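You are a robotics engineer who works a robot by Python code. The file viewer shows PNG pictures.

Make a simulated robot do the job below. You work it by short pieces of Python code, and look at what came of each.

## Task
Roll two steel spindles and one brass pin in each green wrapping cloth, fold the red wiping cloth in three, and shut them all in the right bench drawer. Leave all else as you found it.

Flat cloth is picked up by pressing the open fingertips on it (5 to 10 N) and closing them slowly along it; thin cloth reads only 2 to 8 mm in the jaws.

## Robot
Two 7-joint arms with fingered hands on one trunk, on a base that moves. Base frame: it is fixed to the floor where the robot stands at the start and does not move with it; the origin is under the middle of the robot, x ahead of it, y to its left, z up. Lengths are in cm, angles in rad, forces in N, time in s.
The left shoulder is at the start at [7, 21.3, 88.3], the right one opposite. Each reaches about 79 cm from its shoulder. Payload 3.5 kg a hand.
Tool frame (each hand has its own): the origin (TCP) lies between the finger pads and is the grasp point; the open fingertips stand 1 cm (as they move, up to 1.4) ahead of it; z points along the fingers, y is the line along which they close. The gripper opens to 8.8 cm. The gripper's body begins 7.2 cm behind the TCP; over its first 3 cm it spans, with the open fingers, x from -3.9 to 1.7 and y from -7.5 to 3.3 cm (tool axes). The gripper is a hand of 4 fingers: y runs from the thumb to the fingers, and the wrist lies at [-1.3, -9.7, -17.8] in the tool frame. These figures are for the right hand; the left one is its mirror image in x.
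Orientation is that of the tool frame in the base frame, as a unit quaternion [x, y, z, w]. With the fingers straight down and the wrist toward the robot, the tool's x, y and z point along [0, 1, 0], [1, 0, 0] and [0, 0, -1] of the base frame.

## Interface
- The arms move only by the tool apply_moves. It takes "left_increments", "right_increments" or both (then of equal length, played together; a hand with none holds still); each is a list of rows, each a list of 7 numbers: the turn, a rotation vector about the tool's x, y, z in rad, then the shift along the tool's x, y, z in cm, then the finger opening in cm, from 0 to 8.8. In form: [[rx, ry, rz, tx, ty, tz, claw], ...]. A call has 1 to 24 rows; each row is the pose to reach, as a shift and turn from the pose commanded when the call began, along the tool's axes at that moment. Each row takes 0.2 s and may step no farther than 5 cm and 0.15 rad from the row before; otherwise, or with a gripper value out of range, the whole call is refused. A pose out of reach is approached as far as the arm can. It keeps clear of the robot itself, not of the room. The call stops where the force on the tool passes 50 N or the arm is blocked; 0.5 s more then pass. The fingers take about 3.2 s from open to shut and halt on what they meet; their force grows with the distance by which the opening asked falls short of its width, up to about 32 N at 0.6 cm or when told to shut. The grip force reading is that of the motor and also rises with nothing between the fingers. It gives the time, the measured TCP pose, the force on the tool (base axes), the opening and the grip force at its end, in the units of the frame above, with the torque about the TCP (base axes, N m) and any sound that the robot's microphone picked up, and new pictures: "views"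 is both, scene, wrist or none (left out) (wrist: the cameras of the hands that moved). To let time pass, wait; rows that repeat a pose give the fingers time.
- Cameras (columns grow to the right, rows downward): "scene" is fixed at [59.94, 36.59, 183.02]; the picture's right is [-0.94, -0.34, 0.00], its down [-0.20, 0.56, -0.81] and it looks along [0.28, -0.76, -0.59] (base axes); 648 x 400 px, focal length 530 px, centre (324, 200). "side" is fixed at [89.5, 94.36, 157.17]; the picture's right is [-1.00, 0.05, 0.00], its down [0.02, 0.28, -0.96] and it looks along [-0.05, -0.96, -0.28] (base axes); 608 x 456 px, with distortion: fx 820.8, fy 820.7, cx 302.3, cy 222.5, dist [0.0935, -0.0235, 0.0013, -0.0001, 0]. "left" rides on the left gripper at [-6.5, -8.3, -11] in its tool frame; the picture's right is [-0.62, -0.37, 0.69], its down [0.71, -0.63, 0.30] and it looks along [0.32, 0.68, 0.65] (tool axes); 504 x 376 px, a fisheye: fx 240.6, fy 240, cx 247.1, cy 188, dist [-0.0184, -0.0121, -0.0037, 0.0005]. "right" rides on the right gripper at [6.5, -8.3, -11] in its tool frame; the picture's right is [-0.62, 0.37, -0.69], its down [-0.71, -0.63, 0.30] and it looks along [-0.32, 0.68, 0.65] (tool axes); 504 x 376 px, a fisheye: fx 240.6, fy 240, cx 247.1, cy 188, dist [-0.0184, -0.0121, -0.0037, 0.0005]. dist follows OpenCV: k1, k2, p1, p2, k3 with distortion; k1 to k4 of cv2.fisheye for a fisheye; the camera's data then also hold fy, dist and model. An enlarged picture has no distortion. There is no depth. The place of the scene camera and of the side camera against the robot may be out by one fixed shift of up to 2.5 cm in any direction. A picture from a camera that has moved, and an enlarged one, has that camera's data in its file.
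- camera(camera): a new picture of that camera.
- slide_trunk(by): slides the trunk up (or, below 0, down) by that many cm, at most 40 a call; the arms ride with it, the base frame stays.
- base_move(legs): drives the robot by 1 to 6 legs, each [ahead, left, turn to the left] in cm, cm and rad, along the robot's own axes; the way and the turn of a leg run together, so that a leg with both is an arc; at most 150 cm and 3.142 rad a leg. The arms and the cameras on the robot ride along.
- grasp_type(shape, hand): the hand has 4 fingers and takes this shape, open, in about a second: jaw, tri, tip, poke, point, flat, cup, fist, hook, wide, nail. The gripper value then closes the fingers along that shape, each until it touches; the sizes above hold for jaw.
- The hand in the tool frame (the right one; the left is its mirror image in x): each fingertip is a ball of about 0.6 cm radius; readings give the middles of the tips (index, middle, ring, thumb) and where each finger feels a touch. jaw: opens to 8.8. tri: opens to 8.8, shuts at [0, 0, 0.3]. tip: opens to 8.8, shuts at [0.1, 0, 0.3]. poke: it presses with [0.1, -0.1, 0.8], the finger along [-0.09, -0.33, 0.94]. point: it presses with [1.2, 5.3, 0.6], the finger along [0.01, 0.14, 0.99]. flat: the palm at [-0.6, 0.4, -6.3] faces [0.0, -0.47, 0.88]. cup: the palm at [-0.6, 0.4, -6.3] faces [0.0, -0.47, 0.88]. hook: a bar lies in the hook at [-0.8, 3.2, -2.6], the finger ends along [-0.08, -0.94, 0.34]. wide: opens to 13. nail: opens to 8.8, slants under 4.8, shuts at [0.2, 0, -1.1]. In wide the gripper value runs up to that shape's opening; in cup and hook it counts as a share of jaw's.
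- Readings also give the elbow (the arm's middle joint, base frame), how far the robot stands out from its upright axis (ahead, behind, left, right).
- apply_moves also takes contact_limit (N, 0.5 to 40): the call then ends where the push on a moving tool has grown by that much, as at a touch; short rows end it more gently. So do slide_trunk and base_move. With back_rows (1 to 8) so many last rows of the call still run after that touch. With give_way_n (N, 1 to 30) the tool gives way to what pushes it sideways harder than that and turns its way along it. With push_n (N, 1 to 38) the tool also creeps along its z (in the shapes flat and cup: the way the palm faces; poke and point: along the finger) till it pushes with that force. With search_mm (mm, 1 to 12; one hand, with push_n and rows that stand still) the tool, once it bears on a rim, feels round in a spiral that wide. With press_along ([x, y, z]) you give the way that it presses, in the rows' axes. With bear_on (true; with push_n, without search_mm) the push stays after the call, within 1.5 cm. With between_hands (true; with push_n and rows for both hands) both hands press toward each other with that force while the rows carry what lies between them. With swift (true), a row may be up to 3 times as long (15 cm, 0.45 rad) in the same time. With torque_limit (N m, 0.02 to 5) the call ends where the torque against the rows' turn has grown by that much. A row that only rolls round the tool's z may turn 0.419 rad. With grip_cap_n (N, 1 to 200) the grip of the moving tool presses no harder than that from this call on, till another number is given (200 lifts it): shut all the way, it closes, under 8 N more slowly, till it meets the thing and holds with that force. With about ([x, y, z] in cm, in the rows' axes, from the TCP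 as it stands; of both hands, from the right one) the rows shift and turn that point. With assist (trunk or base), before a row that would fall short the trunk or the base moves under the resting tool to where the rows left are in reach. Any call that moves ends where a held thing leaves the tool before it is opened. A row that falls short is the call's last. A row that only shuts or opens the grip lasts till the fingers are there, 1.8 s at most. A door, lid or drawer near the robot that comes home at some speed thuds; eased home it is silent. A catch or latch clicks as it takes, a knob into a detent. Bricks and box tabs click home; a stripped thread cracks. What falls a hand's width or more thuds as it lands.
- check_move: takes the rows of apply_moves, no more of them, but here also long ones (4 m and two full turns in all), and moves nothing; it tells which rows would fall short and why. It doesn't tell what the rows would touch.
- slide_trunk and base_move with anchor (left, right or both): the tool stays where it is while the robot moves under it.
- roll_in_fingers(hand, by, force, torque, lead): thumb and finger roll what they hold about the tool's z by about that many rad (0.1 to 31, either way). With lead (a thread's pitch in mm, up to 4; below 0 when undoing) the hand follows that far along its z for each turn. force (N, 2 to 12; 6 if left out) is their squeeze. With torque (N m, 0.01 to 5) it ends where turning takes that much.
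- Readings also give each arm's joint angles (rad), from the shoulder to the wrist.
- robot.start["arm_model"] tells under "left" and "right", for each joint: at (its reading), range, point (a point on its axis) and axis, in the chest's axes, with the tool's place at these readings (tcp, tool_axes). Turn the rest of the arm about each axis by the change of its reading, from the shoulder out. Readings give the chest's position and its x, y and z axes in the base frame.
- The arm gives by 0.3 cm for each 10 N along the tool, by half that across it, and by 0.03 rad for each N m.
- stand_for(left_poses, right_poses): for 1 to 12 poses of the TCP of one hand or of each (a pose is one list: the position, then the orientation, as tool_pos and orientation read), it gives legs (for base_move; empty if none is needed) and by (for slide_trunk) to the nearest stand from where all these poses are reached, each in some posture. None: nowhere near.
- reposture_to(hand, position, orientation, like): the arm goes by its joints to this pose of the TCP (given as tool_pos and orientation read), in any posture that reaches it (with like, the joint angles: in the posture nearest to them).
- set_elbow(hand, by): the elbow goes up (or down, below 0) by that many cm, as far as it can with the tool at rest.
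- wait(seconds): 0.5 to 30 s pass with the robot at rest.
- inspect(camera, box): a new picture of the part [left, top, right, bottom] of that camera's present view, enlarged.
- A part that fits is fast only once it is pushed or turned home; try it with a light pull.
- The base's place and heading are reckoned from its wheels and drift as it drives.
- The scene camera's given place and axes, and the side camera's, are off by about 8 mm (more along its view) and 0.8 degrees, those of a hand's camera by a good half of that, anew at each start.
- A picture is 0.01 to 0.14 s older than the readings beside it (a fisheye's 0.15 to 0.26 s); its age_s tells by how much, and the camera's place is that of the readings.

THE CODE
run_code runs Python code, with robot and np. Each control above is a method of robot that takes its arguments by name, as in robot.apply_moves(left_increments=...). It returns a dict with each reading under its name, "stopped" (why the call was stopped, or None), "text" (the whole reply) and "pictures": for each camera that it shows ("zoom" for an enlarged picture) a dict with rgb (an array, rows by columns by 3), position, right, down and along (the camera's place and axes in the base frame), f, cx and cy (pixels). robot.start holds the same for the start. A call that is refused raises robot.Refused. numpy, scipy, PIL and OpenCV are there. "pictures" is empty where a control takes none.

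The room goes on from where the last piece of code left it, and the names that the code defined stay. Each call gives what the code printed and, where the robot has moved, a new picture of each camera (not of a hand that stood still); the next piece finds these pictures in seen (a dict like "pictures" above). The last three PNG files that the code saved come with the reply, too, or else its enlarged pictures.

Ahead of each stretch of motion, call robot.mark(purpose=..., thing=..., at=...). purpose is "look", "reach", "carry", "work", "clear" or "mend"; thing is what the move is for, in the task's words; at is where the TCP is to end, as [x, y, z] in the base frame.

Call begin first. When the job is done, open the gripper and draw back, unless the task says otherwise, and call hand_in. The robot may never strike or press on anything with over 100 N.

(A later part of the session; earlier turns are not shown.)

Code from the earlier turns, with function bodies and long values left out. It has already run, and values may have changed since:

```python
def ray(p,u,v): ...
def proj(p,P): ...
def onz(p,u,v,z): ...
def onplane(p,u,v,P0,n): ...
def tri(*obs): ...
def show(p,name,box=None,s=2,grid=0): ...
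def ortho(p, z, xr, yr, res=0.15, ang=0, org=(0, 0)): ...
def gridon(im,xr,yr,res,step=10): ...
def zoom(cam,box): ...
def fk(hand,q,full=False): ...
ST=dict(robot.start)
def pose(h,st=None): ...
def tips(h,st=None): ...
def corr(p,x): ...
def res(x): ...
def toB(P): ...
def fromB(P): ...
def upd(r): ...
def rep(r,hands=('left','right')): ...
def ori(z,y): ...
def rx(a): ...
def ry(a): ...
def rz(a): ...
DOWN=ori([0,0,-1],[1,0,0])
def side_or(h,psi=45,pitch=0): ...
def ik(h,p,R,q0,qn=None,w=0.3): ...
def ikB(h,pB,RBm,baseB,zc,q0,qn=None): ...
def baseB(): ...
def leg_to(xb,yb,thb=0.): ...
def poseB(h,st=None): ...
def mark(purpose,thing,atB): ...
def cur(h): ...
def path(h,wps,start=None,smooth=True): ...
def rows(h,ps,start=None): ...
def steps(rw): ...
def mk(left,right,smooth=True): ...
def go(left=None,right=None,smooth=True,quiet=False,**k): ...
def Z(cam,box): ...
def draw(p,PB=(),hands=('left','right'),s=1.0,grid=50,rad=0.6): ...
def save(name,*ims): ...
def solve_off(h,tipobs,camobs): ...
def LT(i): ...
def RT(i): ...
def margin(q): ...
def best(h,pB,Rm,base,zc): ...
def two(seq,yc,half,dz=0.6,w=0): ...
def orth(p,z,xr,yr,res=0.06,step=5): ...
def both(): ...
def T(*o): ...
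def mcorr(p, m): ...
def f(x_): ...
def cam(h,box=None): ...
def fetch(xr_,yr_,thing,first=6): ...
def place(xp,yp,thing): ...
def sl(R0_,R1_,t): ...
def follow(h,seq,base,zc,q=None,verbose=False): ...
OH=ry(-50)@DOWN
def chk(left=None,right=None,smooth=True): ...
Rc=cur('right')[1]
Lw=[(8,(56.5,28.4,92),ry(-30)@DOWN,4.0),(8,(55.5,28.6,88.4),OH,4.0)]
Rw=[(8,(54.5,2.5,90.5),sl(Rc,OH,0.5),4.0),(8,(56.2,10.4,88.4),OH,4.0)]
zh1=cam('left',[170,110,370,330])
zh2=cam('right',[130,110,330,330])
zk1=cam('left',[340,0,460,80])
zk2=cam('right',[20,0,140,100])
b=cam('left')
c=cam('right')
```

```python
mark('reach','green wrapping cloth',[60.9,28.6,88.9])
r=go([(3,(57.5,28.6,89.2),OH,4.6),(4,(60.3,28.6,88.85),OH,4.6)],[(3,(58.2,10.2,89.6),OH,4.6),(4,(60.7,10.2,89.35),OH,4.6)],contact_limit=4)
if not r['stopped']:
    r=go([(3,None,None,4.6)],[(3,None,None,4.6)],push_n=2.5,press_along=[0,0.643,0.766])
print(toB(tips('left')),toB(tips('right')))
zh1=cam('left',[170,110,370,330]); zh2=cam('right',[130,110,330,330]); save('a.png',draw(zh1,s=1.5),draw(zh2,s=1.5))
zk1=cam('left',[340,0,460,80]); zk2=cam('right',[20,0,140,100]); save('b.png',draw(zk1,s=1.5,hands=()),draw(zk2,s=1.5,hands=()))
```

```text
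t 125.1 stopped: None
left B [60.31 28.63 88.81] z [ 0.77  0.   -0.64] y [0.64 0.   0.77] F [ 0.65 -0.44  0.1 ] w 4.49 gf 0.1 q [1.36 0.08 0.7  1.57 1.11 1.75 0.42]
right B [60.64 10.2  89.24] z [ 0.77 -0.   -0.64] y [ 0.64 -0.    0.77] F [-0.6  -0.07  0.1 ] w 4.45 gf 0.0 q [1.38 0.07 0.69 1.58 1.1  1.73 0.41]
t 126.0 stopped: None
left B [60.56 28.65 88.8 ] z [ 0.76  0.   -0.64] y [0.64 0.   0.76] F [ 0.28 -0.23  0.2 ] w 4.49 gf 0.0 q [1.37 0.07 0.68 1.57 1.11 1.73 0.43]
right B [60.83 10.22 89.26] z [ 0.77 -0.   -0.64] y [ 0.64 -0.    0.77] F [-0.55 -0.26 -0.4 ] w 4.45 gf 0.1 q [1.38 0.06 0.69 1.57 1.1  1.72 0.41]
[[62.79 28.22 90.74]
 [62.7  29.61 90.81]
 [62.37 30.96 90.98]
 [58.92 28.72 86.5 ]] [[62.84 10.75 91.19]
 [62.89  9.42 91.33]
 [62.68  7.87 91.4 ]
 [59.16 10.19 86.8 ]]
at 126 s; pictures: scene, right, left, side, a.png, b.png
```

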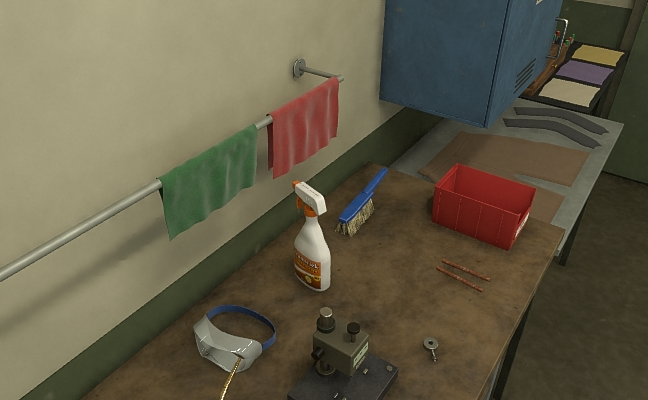

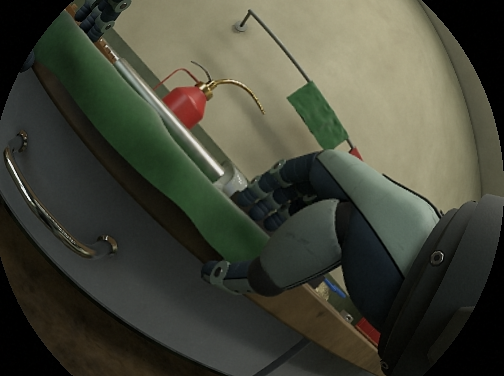

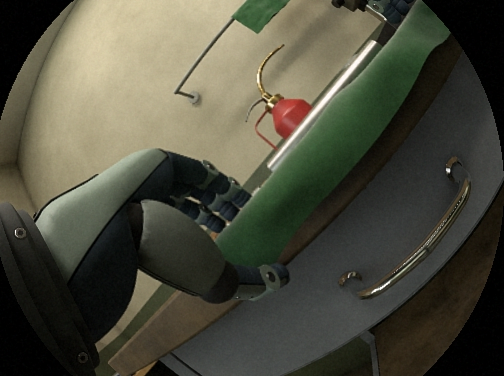

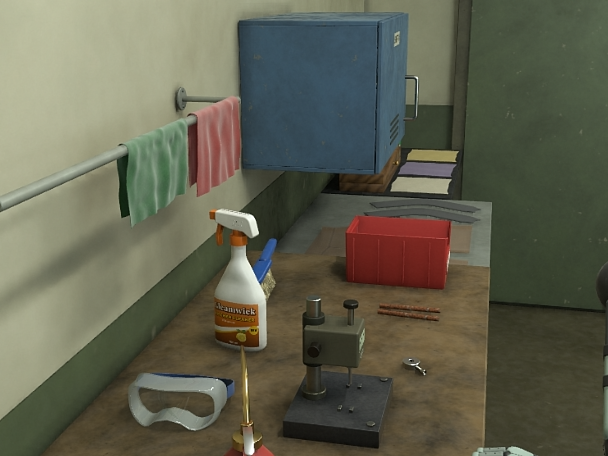

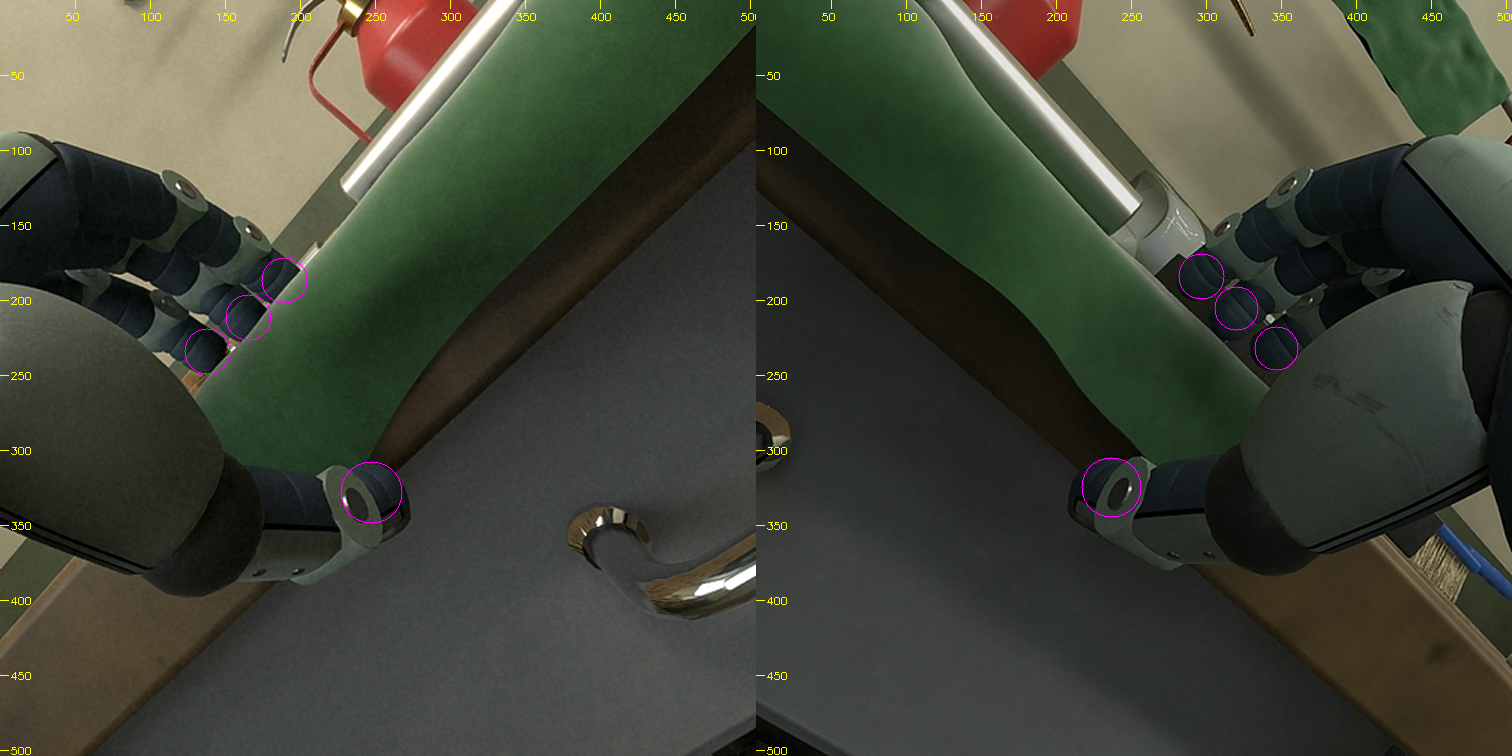

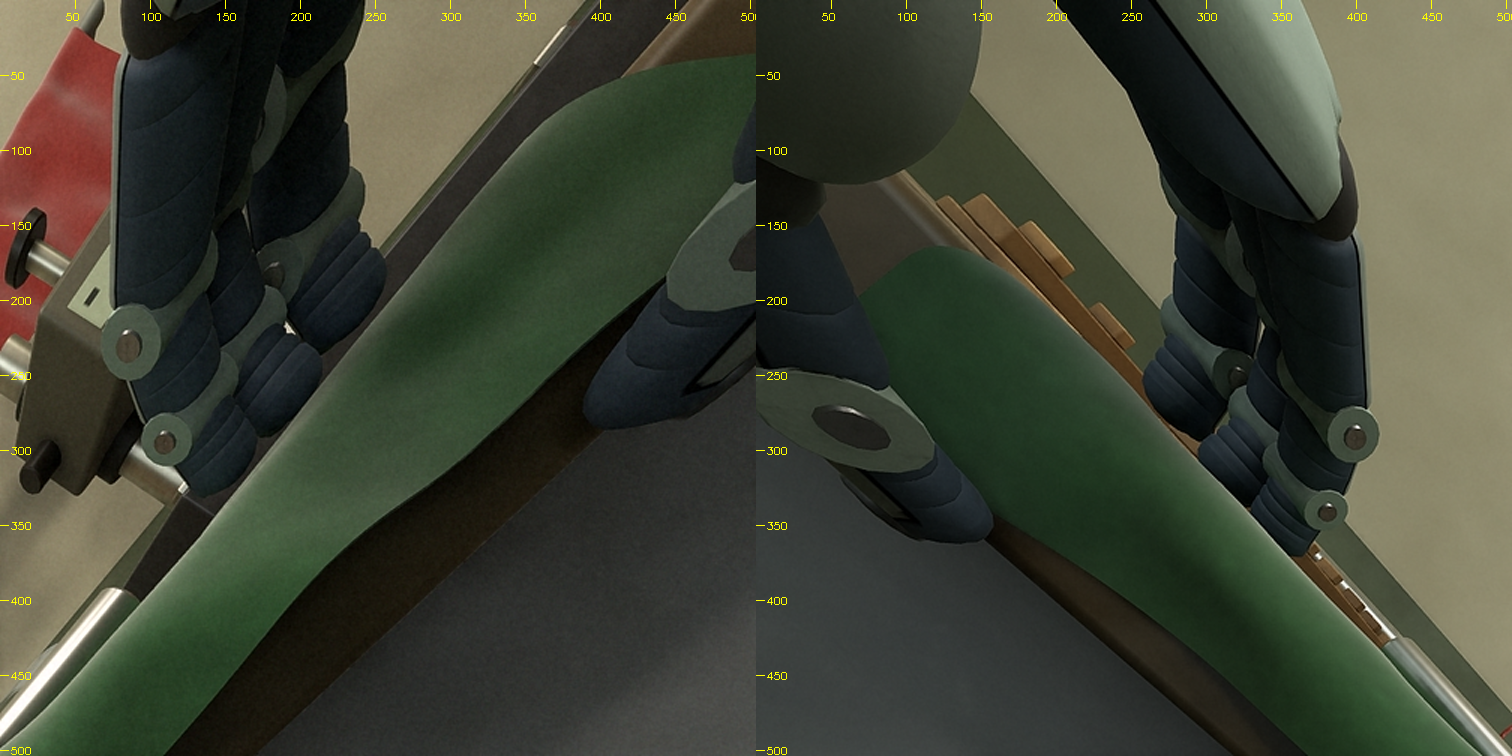

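```python
r=go([(8,None,None,4.6)],[(8,None,None,4.6)],push_n=3,press_along=[0,0.643,0.766])
print(toB(tips('left'))[3],toB(tips('right'))[3])
zk1=cam('left',[370,0,490,80]); zk2=cam('right',[10,0,130,100]); save('b.png',draw(zk1,s=1.5,hands=()),draw(zk2,s=1.5,hands=()))
```

```text
t 128.1 stopped: None
left B [60.77 28.67 88.93] z [ 0.76  0.   -0.64] y [0.64 0.   0.76] F [-3.24 -0.32  0.6 ] w 4.96 gf 0.0 q [1.38 0.06 0.67 1.56 1.11 1.71 0.44]
right B [61.39 10.25 89.26] z [ 0.77 -0.   -0.64] y [ 0.64 -0.    0.77] F [-0.64 -0.29 -0.6 ] w 4.45 gf 0.1 q [1.4  0.03 0.65 1.54 1.09 1.68 0.43]
left_touch [None, None, None, [-0.03, -2.77, 0.72]]
['left_touch: [-, -, -, [-0.03, -2.77, 0.72]]']
[59.01 28.65 86.4 ] [59.71 10.22 86.8 ]
at 128 s; pictures: scene, right, left, side, b.png
```

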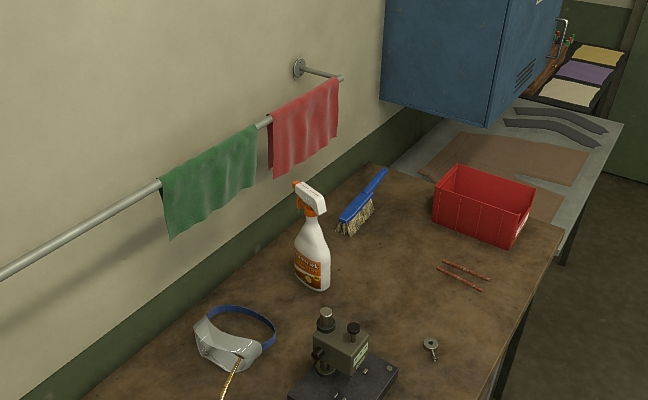

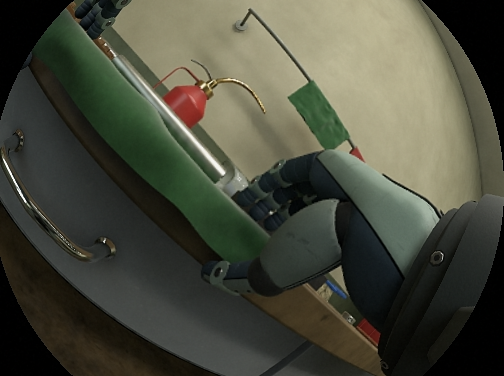

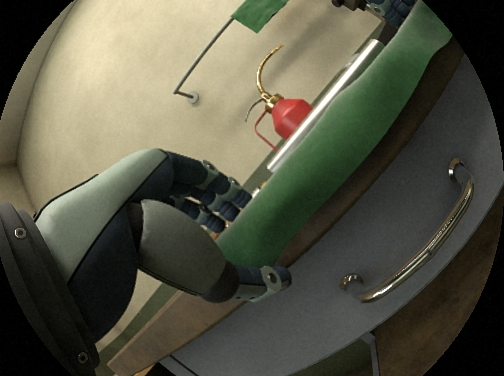

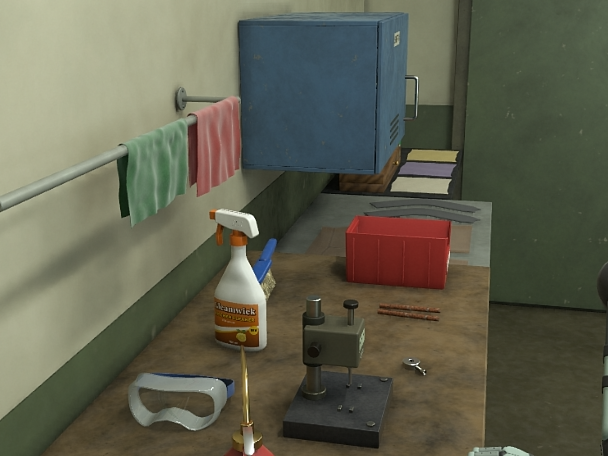

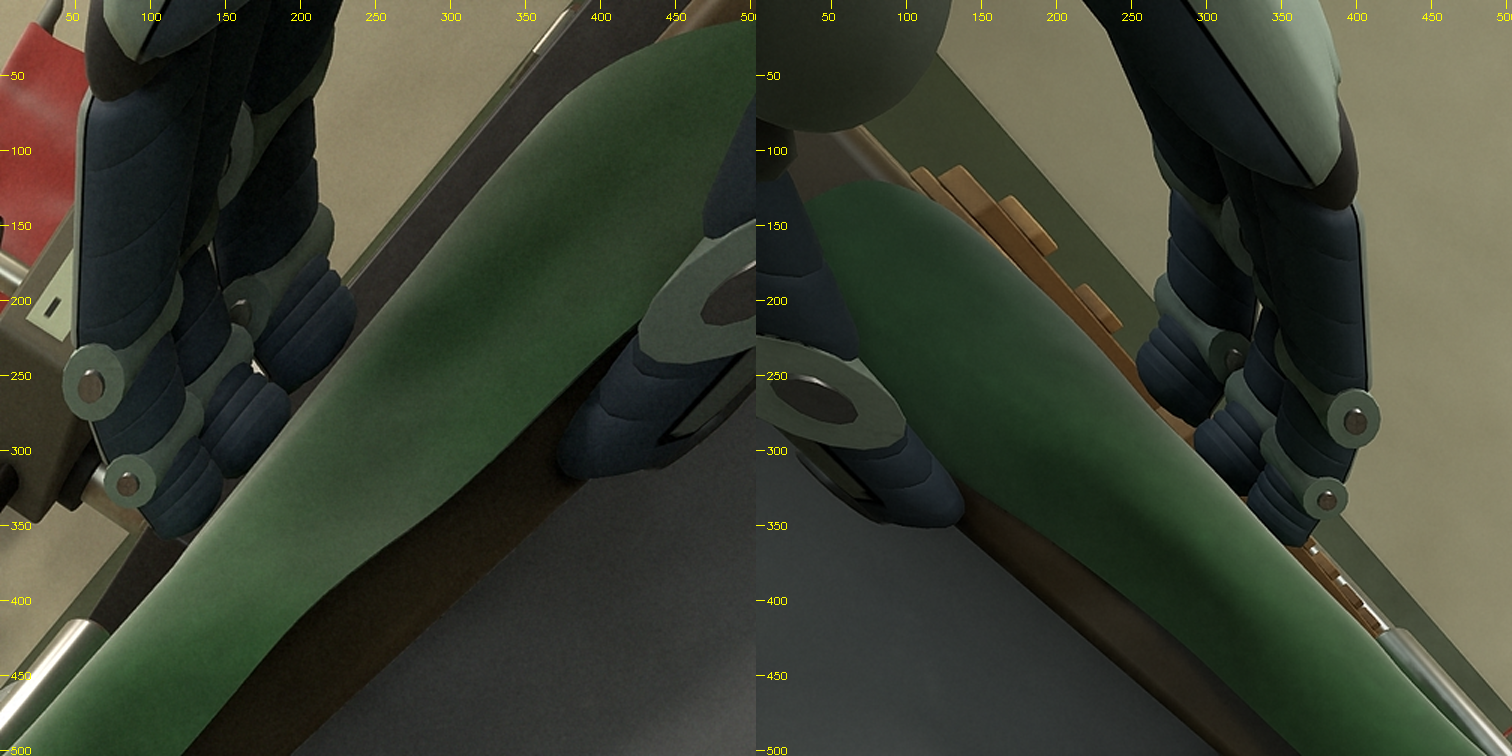

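```python
yt=OH[:,1]; zt_=OH[:,2]
def scoop(x0,y0,z0,z1,x1):
    W=[4.1,3.6,3.1,2.6,2.1,1.6,1.1,0.5,0.0]; out=[]
    for w in W:
        t=min(1,(4.6-w)/4.6*1.12)
        Tt=np.array([x0+(x1-x0)*t,y0,z0+(z1-z0)*t])
        out.append((1,Tt+(w/2+0.62)*yt-0.2*zt_,OH,w))
    return out+[(2,None,None,0)]
Lw=scoop(58.92,28.65,86.45,90.0,58.7); Rw=scoop(59.7,10.2,86.8,90.25,59.5)
print(Lw[-2][1],Rw[-2][1])
mark('work','green wrapping cloth',Lw[-2][1])
r=go(Lw,Rw,smooth=False,grip_cap_n=15)
print(ST['left_fingertips'],ST['right_fingertips'])
zh1=cam('left',[170,110,370,330]); zh2=cam('right',[130,110,330,330]); save('a.png',draw(zh1,s=1.5,hands=()),draw(zh2,s=1.5,hands=()))
zk1=cam('left',[370,0,490,80]); zk2=cam('right',[10,0,130,100]); save('b.png',draw(zk1,s=1.5,hands=()),draw(zk2,s=1.5,hands=()))
```

```text
[58.95 28.65 90.6 ] [59.75 10.2  90.85]
t 130.9 stopped: None
left B [59.16 28.64 90.53] z [ 0.77 -0.   -0.64] y [0.64 0.   0.77] F [-0.12  0.07  1.5 ] w 0.0 gf 0.1 q [1.36 0.16 0.8  1.68 1.13 1.82 0.33]
right B [59.82 10.15 90.84] z [ 0.77  0.   -0.64] y [0.64 0.   0.77] F [-0.24 -0.59  0.  ] w 1.09 gf 15.3 q [1.4  0.13 0.76 1.67 1.11 1.78 0.35]
left_touch [None, None, None, [-0.02, -0.39, 0.79]]
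['left_touch: [-, -, -, [-0.02, -0.39, 0.79]]']
[[-0.51, 0.46, 0.39], [0.91, 0.51, 0.4], [2.26, -0.01, 0.12], [0.01, -0.81, 0.46]] [[0.46, 0.99, 0.17], [-0.91, 0.78, 0.11], [-2.36, 0.82, -0.01], [0.07, -0.09, -0.07]]
at 132 s; pictures: scene, right, left, side, a.png, b.png
```

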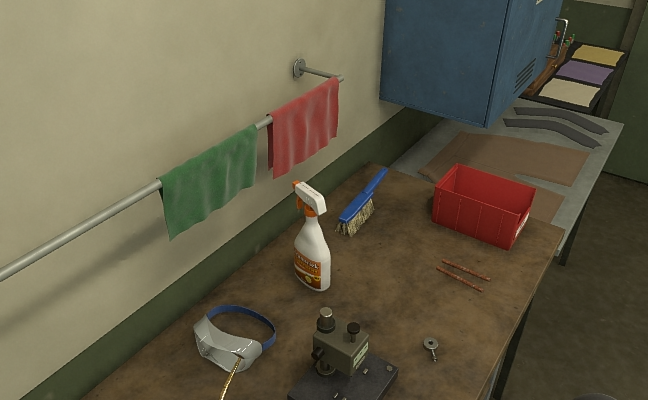

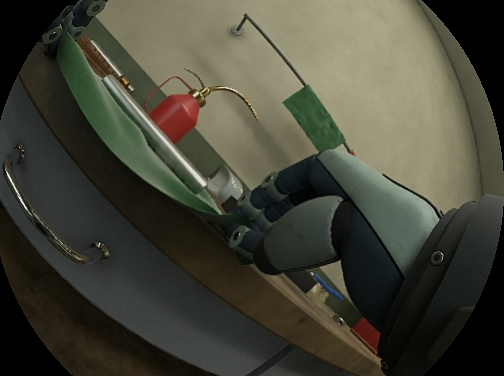

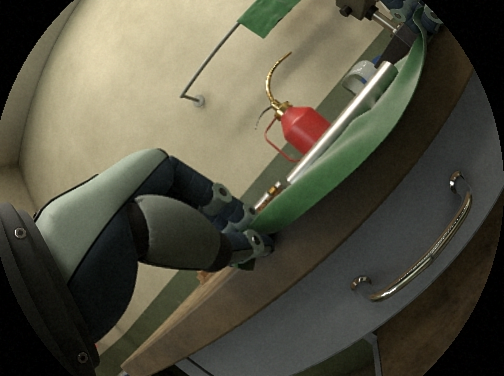

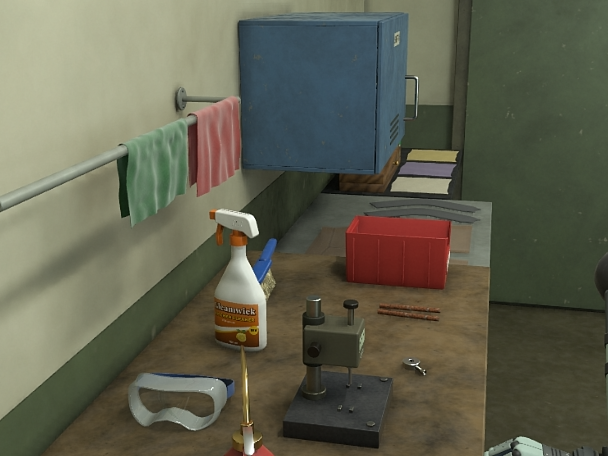

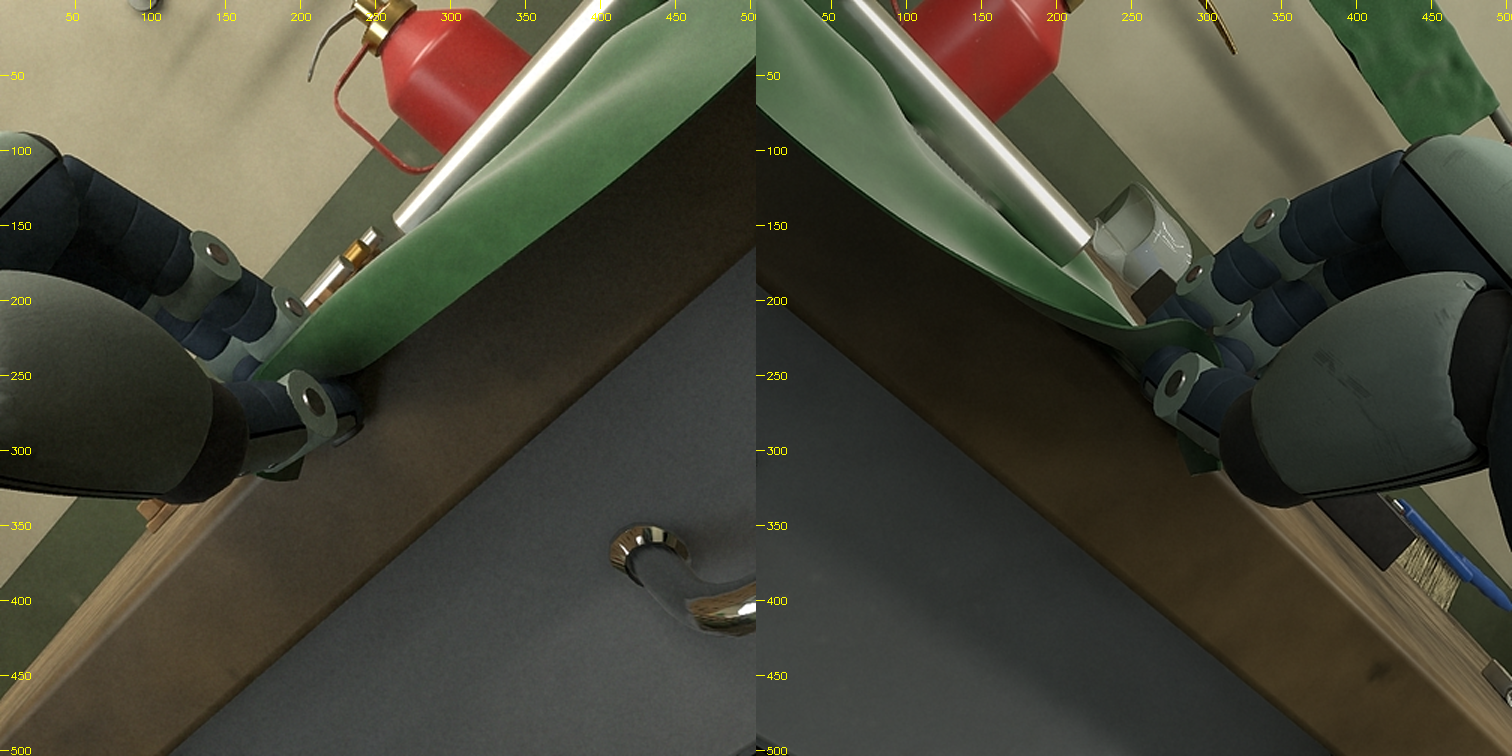

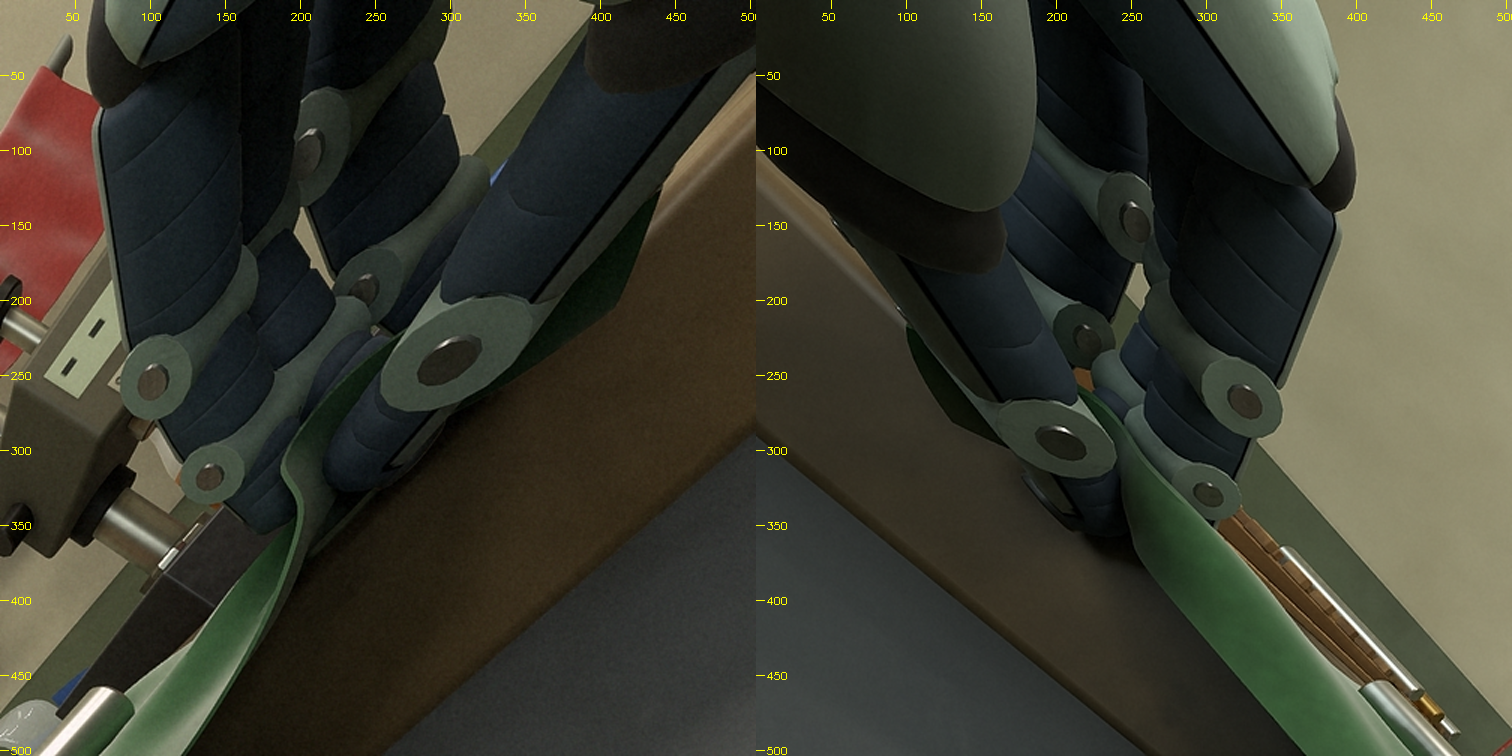

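```python
pl,_,_=cur('left'); pr,_,_=cur('right')
mark('work','green wrapping cloth',[60.3,28.9,93.4])
r=go([(2,pl+[-0.3,0,0.35],OH,0),(2,None,None,0)],[(4,pr,OH,0)],grip_cap_n=15)
print(ST['left_fingertips'])
zk2=cam('right',[10,0,130,100]); zh1=cam('left',[200,180,320,300]); save('b.png',draw(zh1,s=1.5,hands=()),draw(zk2,s=1.5,hands=()))
```

```text
t 133.1 stopped: None
left B [58.83 28.64 90.87] z [ 0.77 -0.   -0.64] y [0.64 0.   0.77] F [1.08 0.21 0.2 ] w 0.0 gf 14.2 q [1.36 0.18 0.82 1.71 1.13 1.84 0.31]
right B [59.84 10.15 90.85] z [ 0.77  0.   -0.64] y [ 0.64 -0.01  0.77] F [-0.01 -0.32  0.  ] w 0.37 gf 15.1 q [1.39 0.14 0.77 1.67 1.11 1.79 0.34]
[[-0.82, 0.24, 0.45], [0.98, 0.3, 0.44], [2.32, -0.13, -0.05], [-0.03, -0.3, 0.32]]
at 134 s; pictures: scene, right, side, b.png
```

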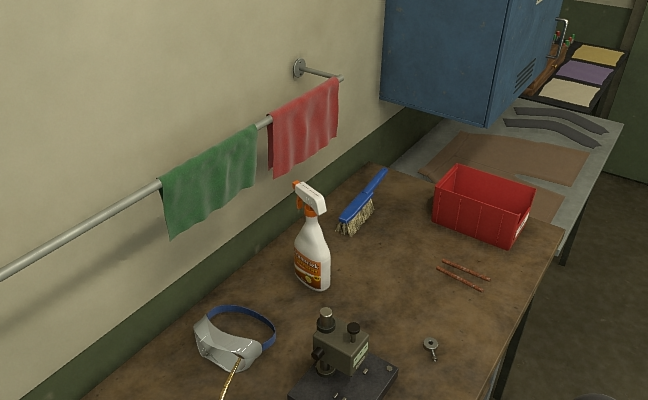

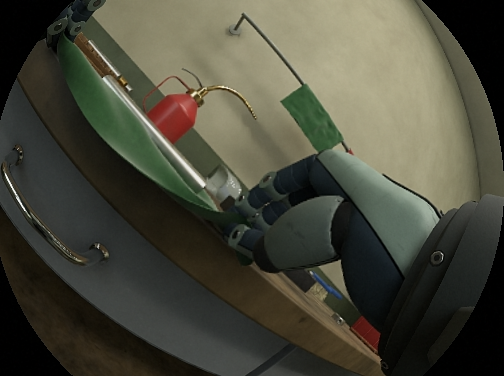

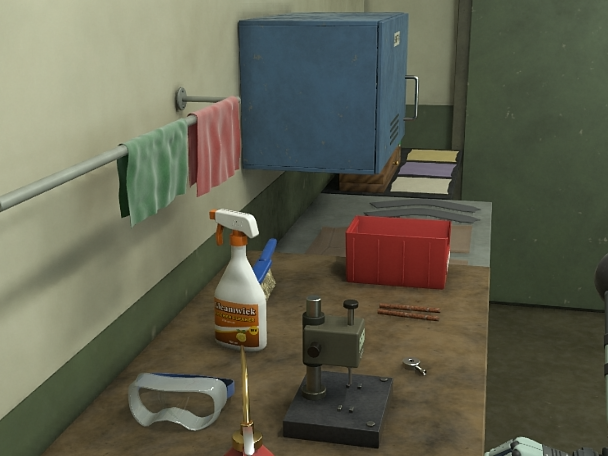

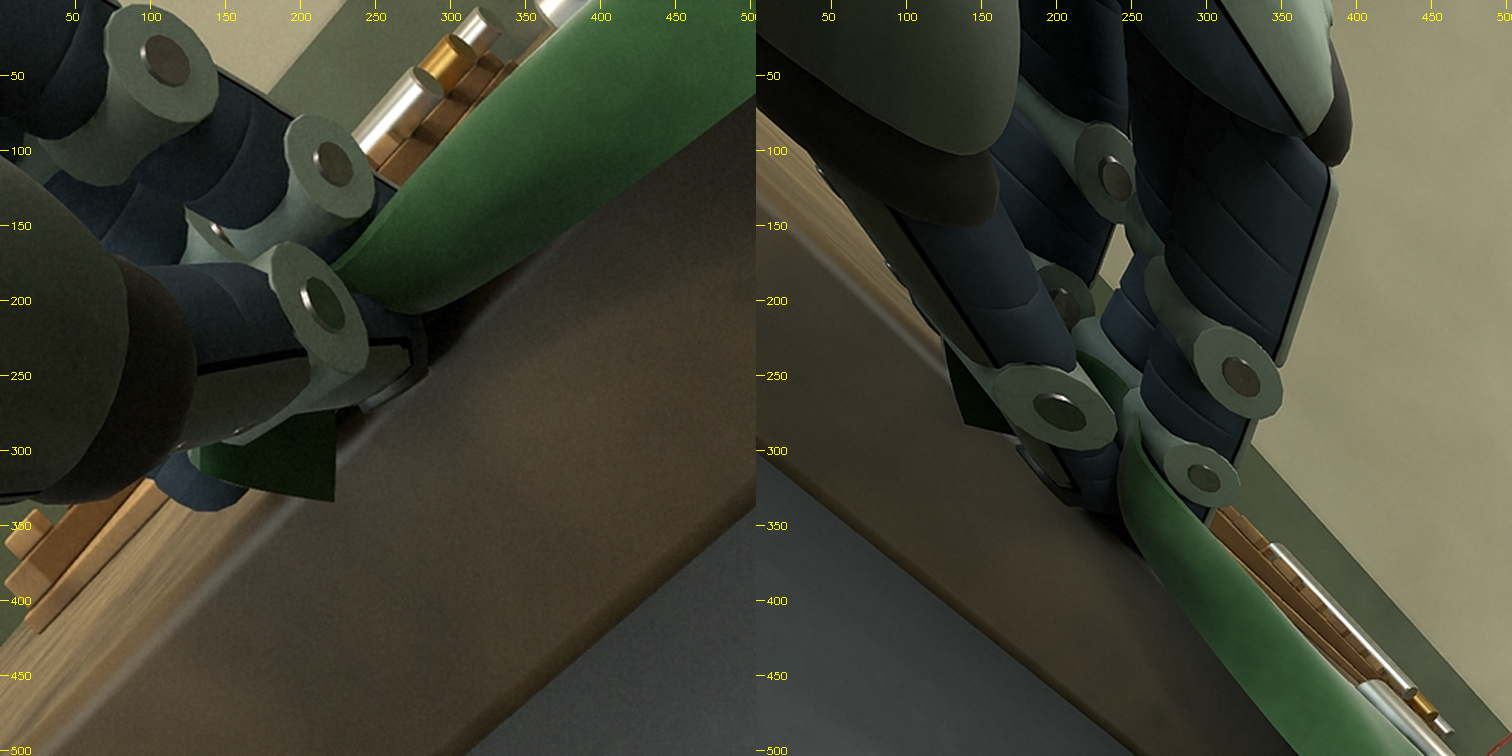

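```python
O15=ry(-12)@DOWN
mark('work','green wrapping cloth',[68,28.9,93.8])
r=go([(7,(60.0,28.9,93.8),O15,0)],[(7,(60.7,9.9,93.9),O15,0)])
zh1=cam('left',[200,100,460,330]); zh2=cam('right',[40,100,300,330]); save('a.png',draw(zh1,s=1.5,hands=()),draw(zh2,s=1.5,hands=()))
```

```text
t 135.7 stopped: None
left B [60.   28.88 93.75] z [ 0.21  0.   -0.98] y [ 0.98 -0.    0.21] F [0.55 0.26 0.  ] w 0.0 gf 14.4 q [2.   0.04 0.52 1.9  0.61 0.71 0.16]
right B [60.64  9.93 93.91] z [ 0.21 -0.   -0.98] y [ 0.98 -0.    0.21] F [ 0.25 -0.14 -0.6 ] w 0.37 gf 15.3 q [2.02 0.   0.49 1.87 0.58 0.66 0.17]
at 136 s; pictures: scene, right, left, side, a.png
```

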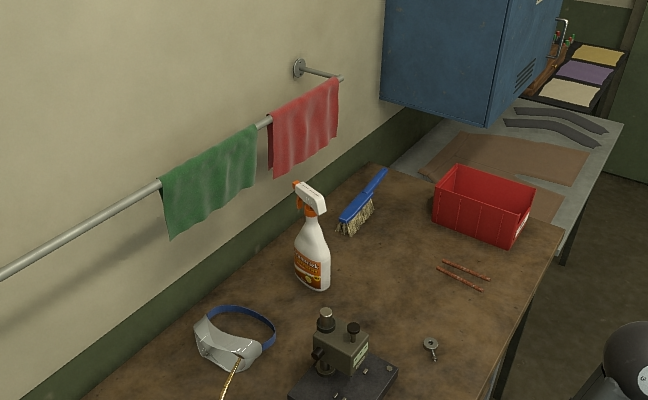

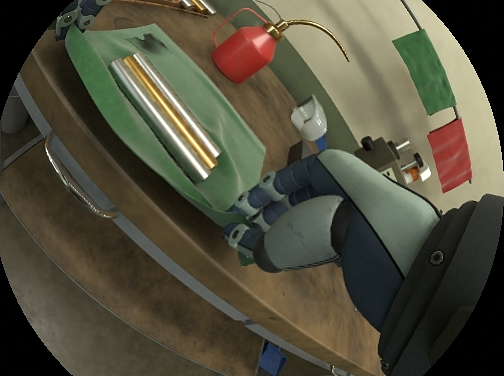

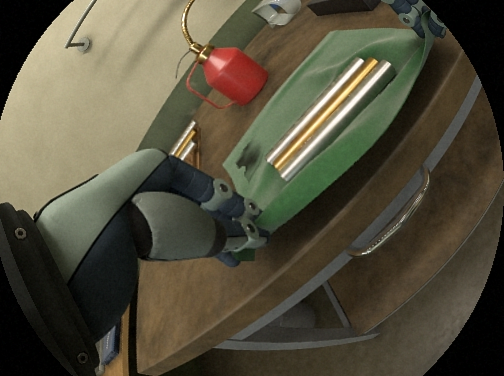

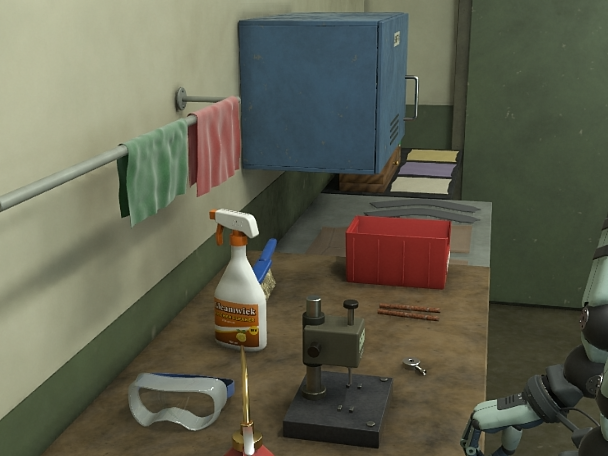

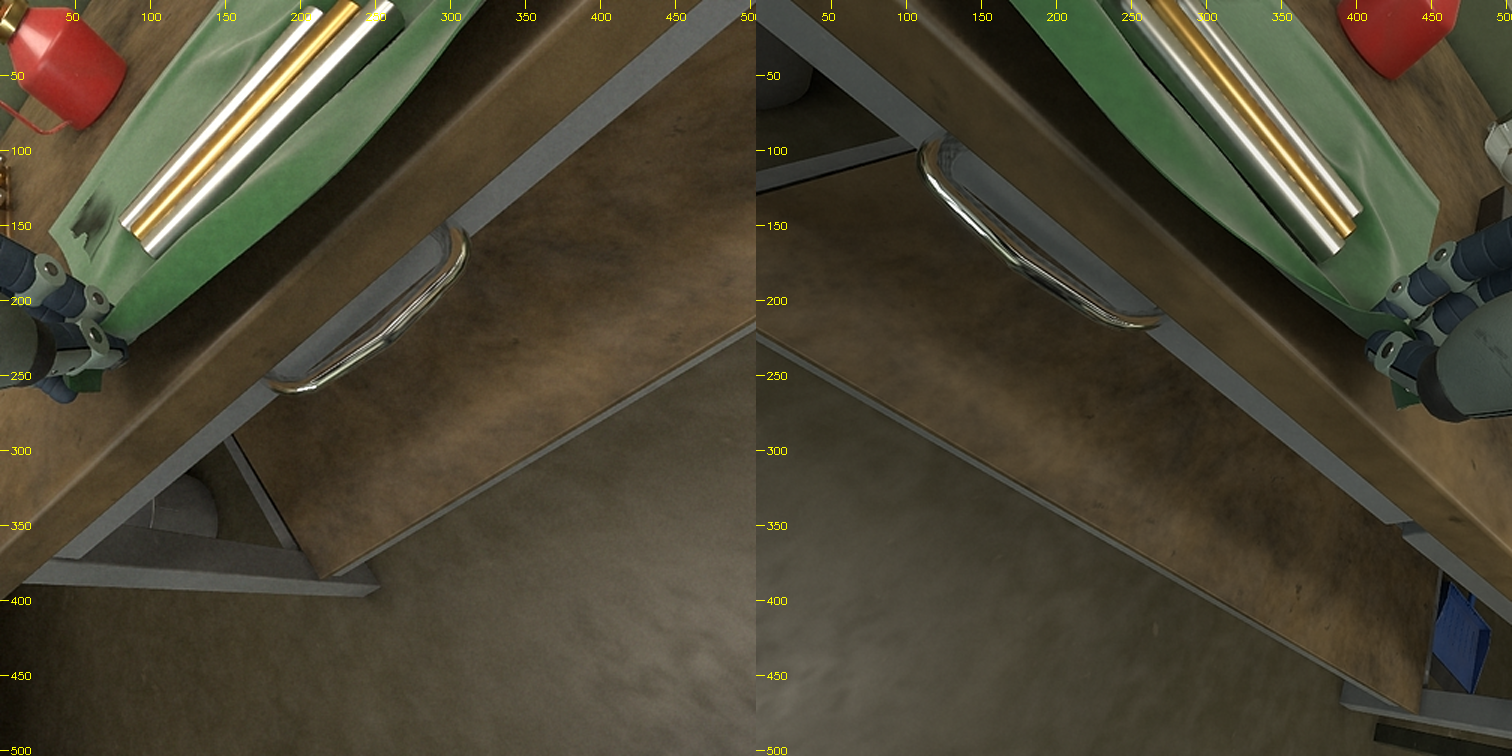

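```python
r=upd(robot.base_move(legs=[[7.0,0,0]])); rep(r); print(baseB())
b=cam('left'); c=cam('right'); save('c.png',orth(b,90.9,(55,85),(3,37),0.05),orth(c,90.9,(55,85),(3,37),0.05))
```

```text
t 137.7 stopped: None
left B [66.84 28.78 93.8 ] z [ 0.21  0.   -0.98] y [ 0.98 -0.    0.21] F [ 0.55  0.26 -0.4 ] w 0.0 gf 15.4 q [2.01 0.04 0.52 1.9  0.61 0.71 0.16]
right B [67.49  9.79 93.92] z [ 0.21 -0.01 -0.98] y [ 0.98 -0.    0.21] F [-0.72 -0.73 -0.1 ] w 0.37 gf 14.6 q [2.02 0.   0.49 1.87 0.58 0.67 0.17]
[12.84 19.53 -0.  ]
at 138 s; pictures: scene, right, left, side, c.png
```

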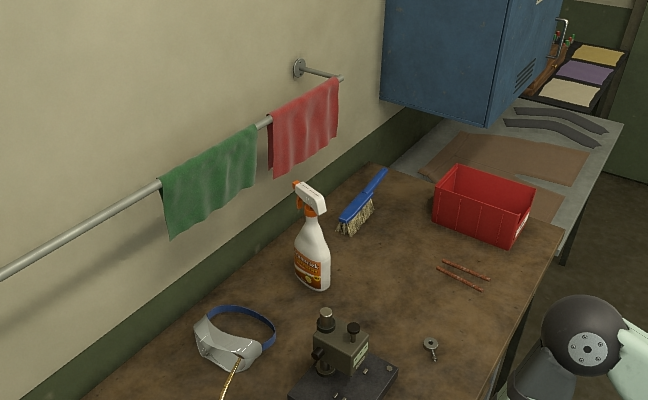

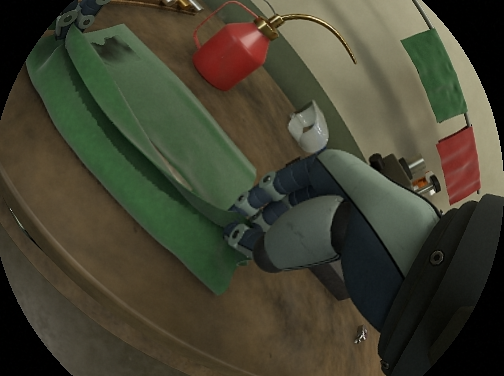

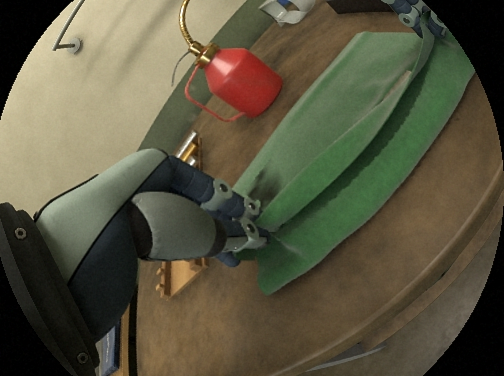

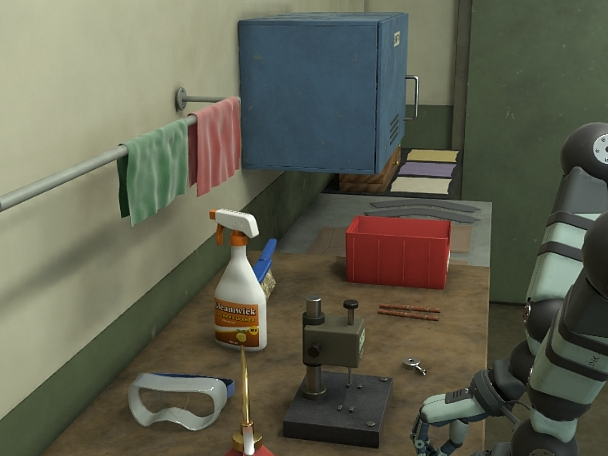

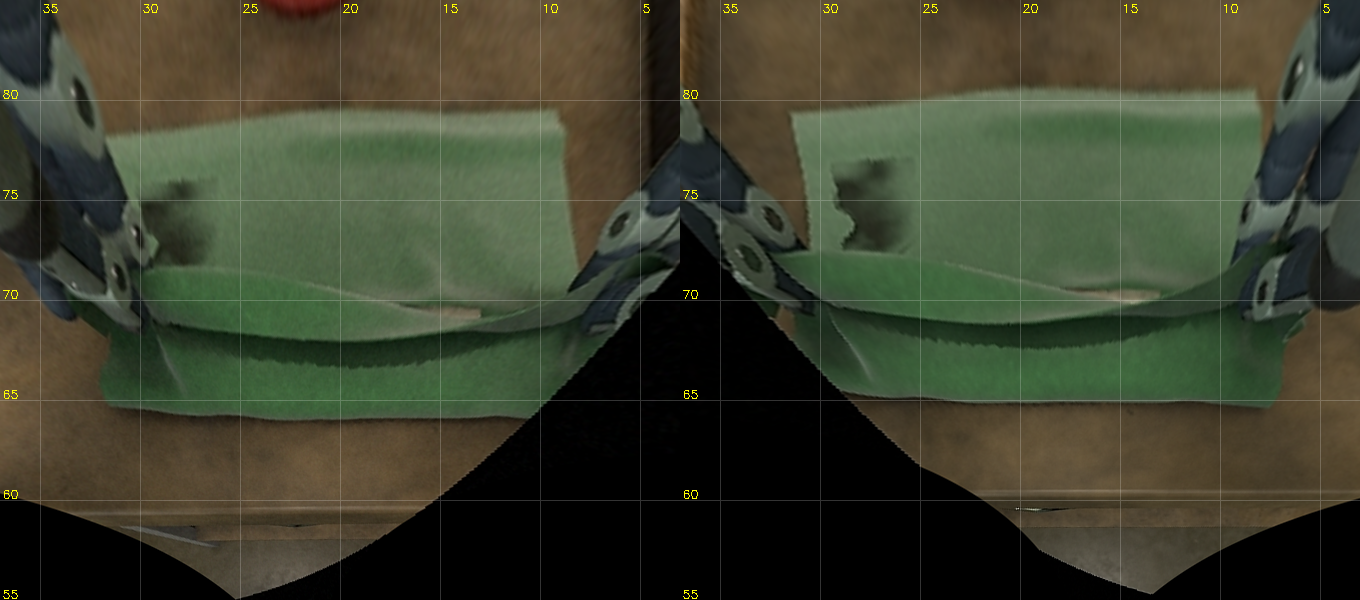

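```python
O42=ry(42)@DOWN
Lw=[(9,(69.2,29.0,92.4),O42,0)]; Rw=[(9,(69.6,9.6,92.5),O42,0)]
chk(Lw,Rw)
```

```text
{'left_increments': (9, (0.31, 0.105)), 'right_increments': (9, (0.28, 0.105))} ['every row is in reach']
at 138 s; pictures: scene, side
```

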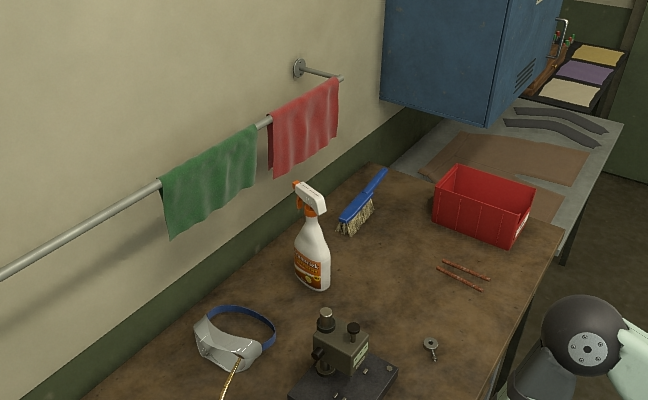

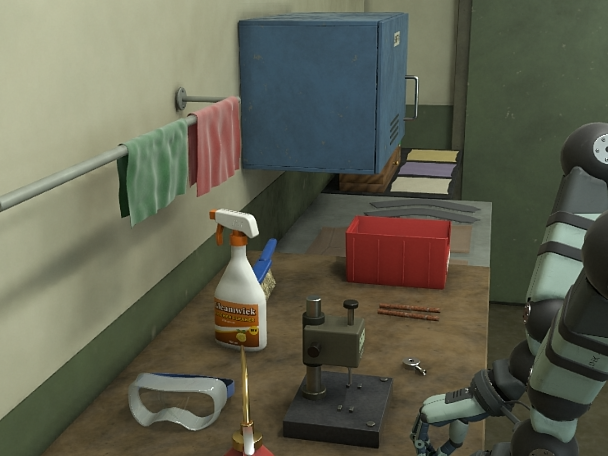

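```python
mark('work','green wrapping cloth',Lw[-1][1])
r=go(Lw,Rw)
b=cam('left'); c=cam('right'); save('c.png',orth(b,90.9,(55,85),(3,37),0.05),orth(c,90.9,(55,85),(3,37),0.05))
zh1=cam('left',[220,20,480,280]); zh2=cam('right',[20,20,280,280]); save('a.png',draw(zh1,s=1.5,hands=()),draw(zh2,s=1.5,hands=()))
```

```text
t 140.7 stopped: None
left B [69.27 28.92 92.48] z [-0.67 -0.   -0.74] y [ 0.74 -0.   -0.67] F [-0.52 -1.09  0.  ] w 0.0 gf 14.6 q [ 1.71 -0.14  0.34  0.73  0.56 -0.99 -0.27]
right B [69.62  9.66 92.48] z [-0.67 -0.   -0.74] y [ 0.74  0.   -0.67] F [-0.57  0.88 -0.4 ] w 0.34 gf 15.0 q [ 1.69 -0.16  0.29  0.69  0.52 -1.03 -0.24]
at 141 s; pictures: scene, right, left, side, c.png, a.png
```

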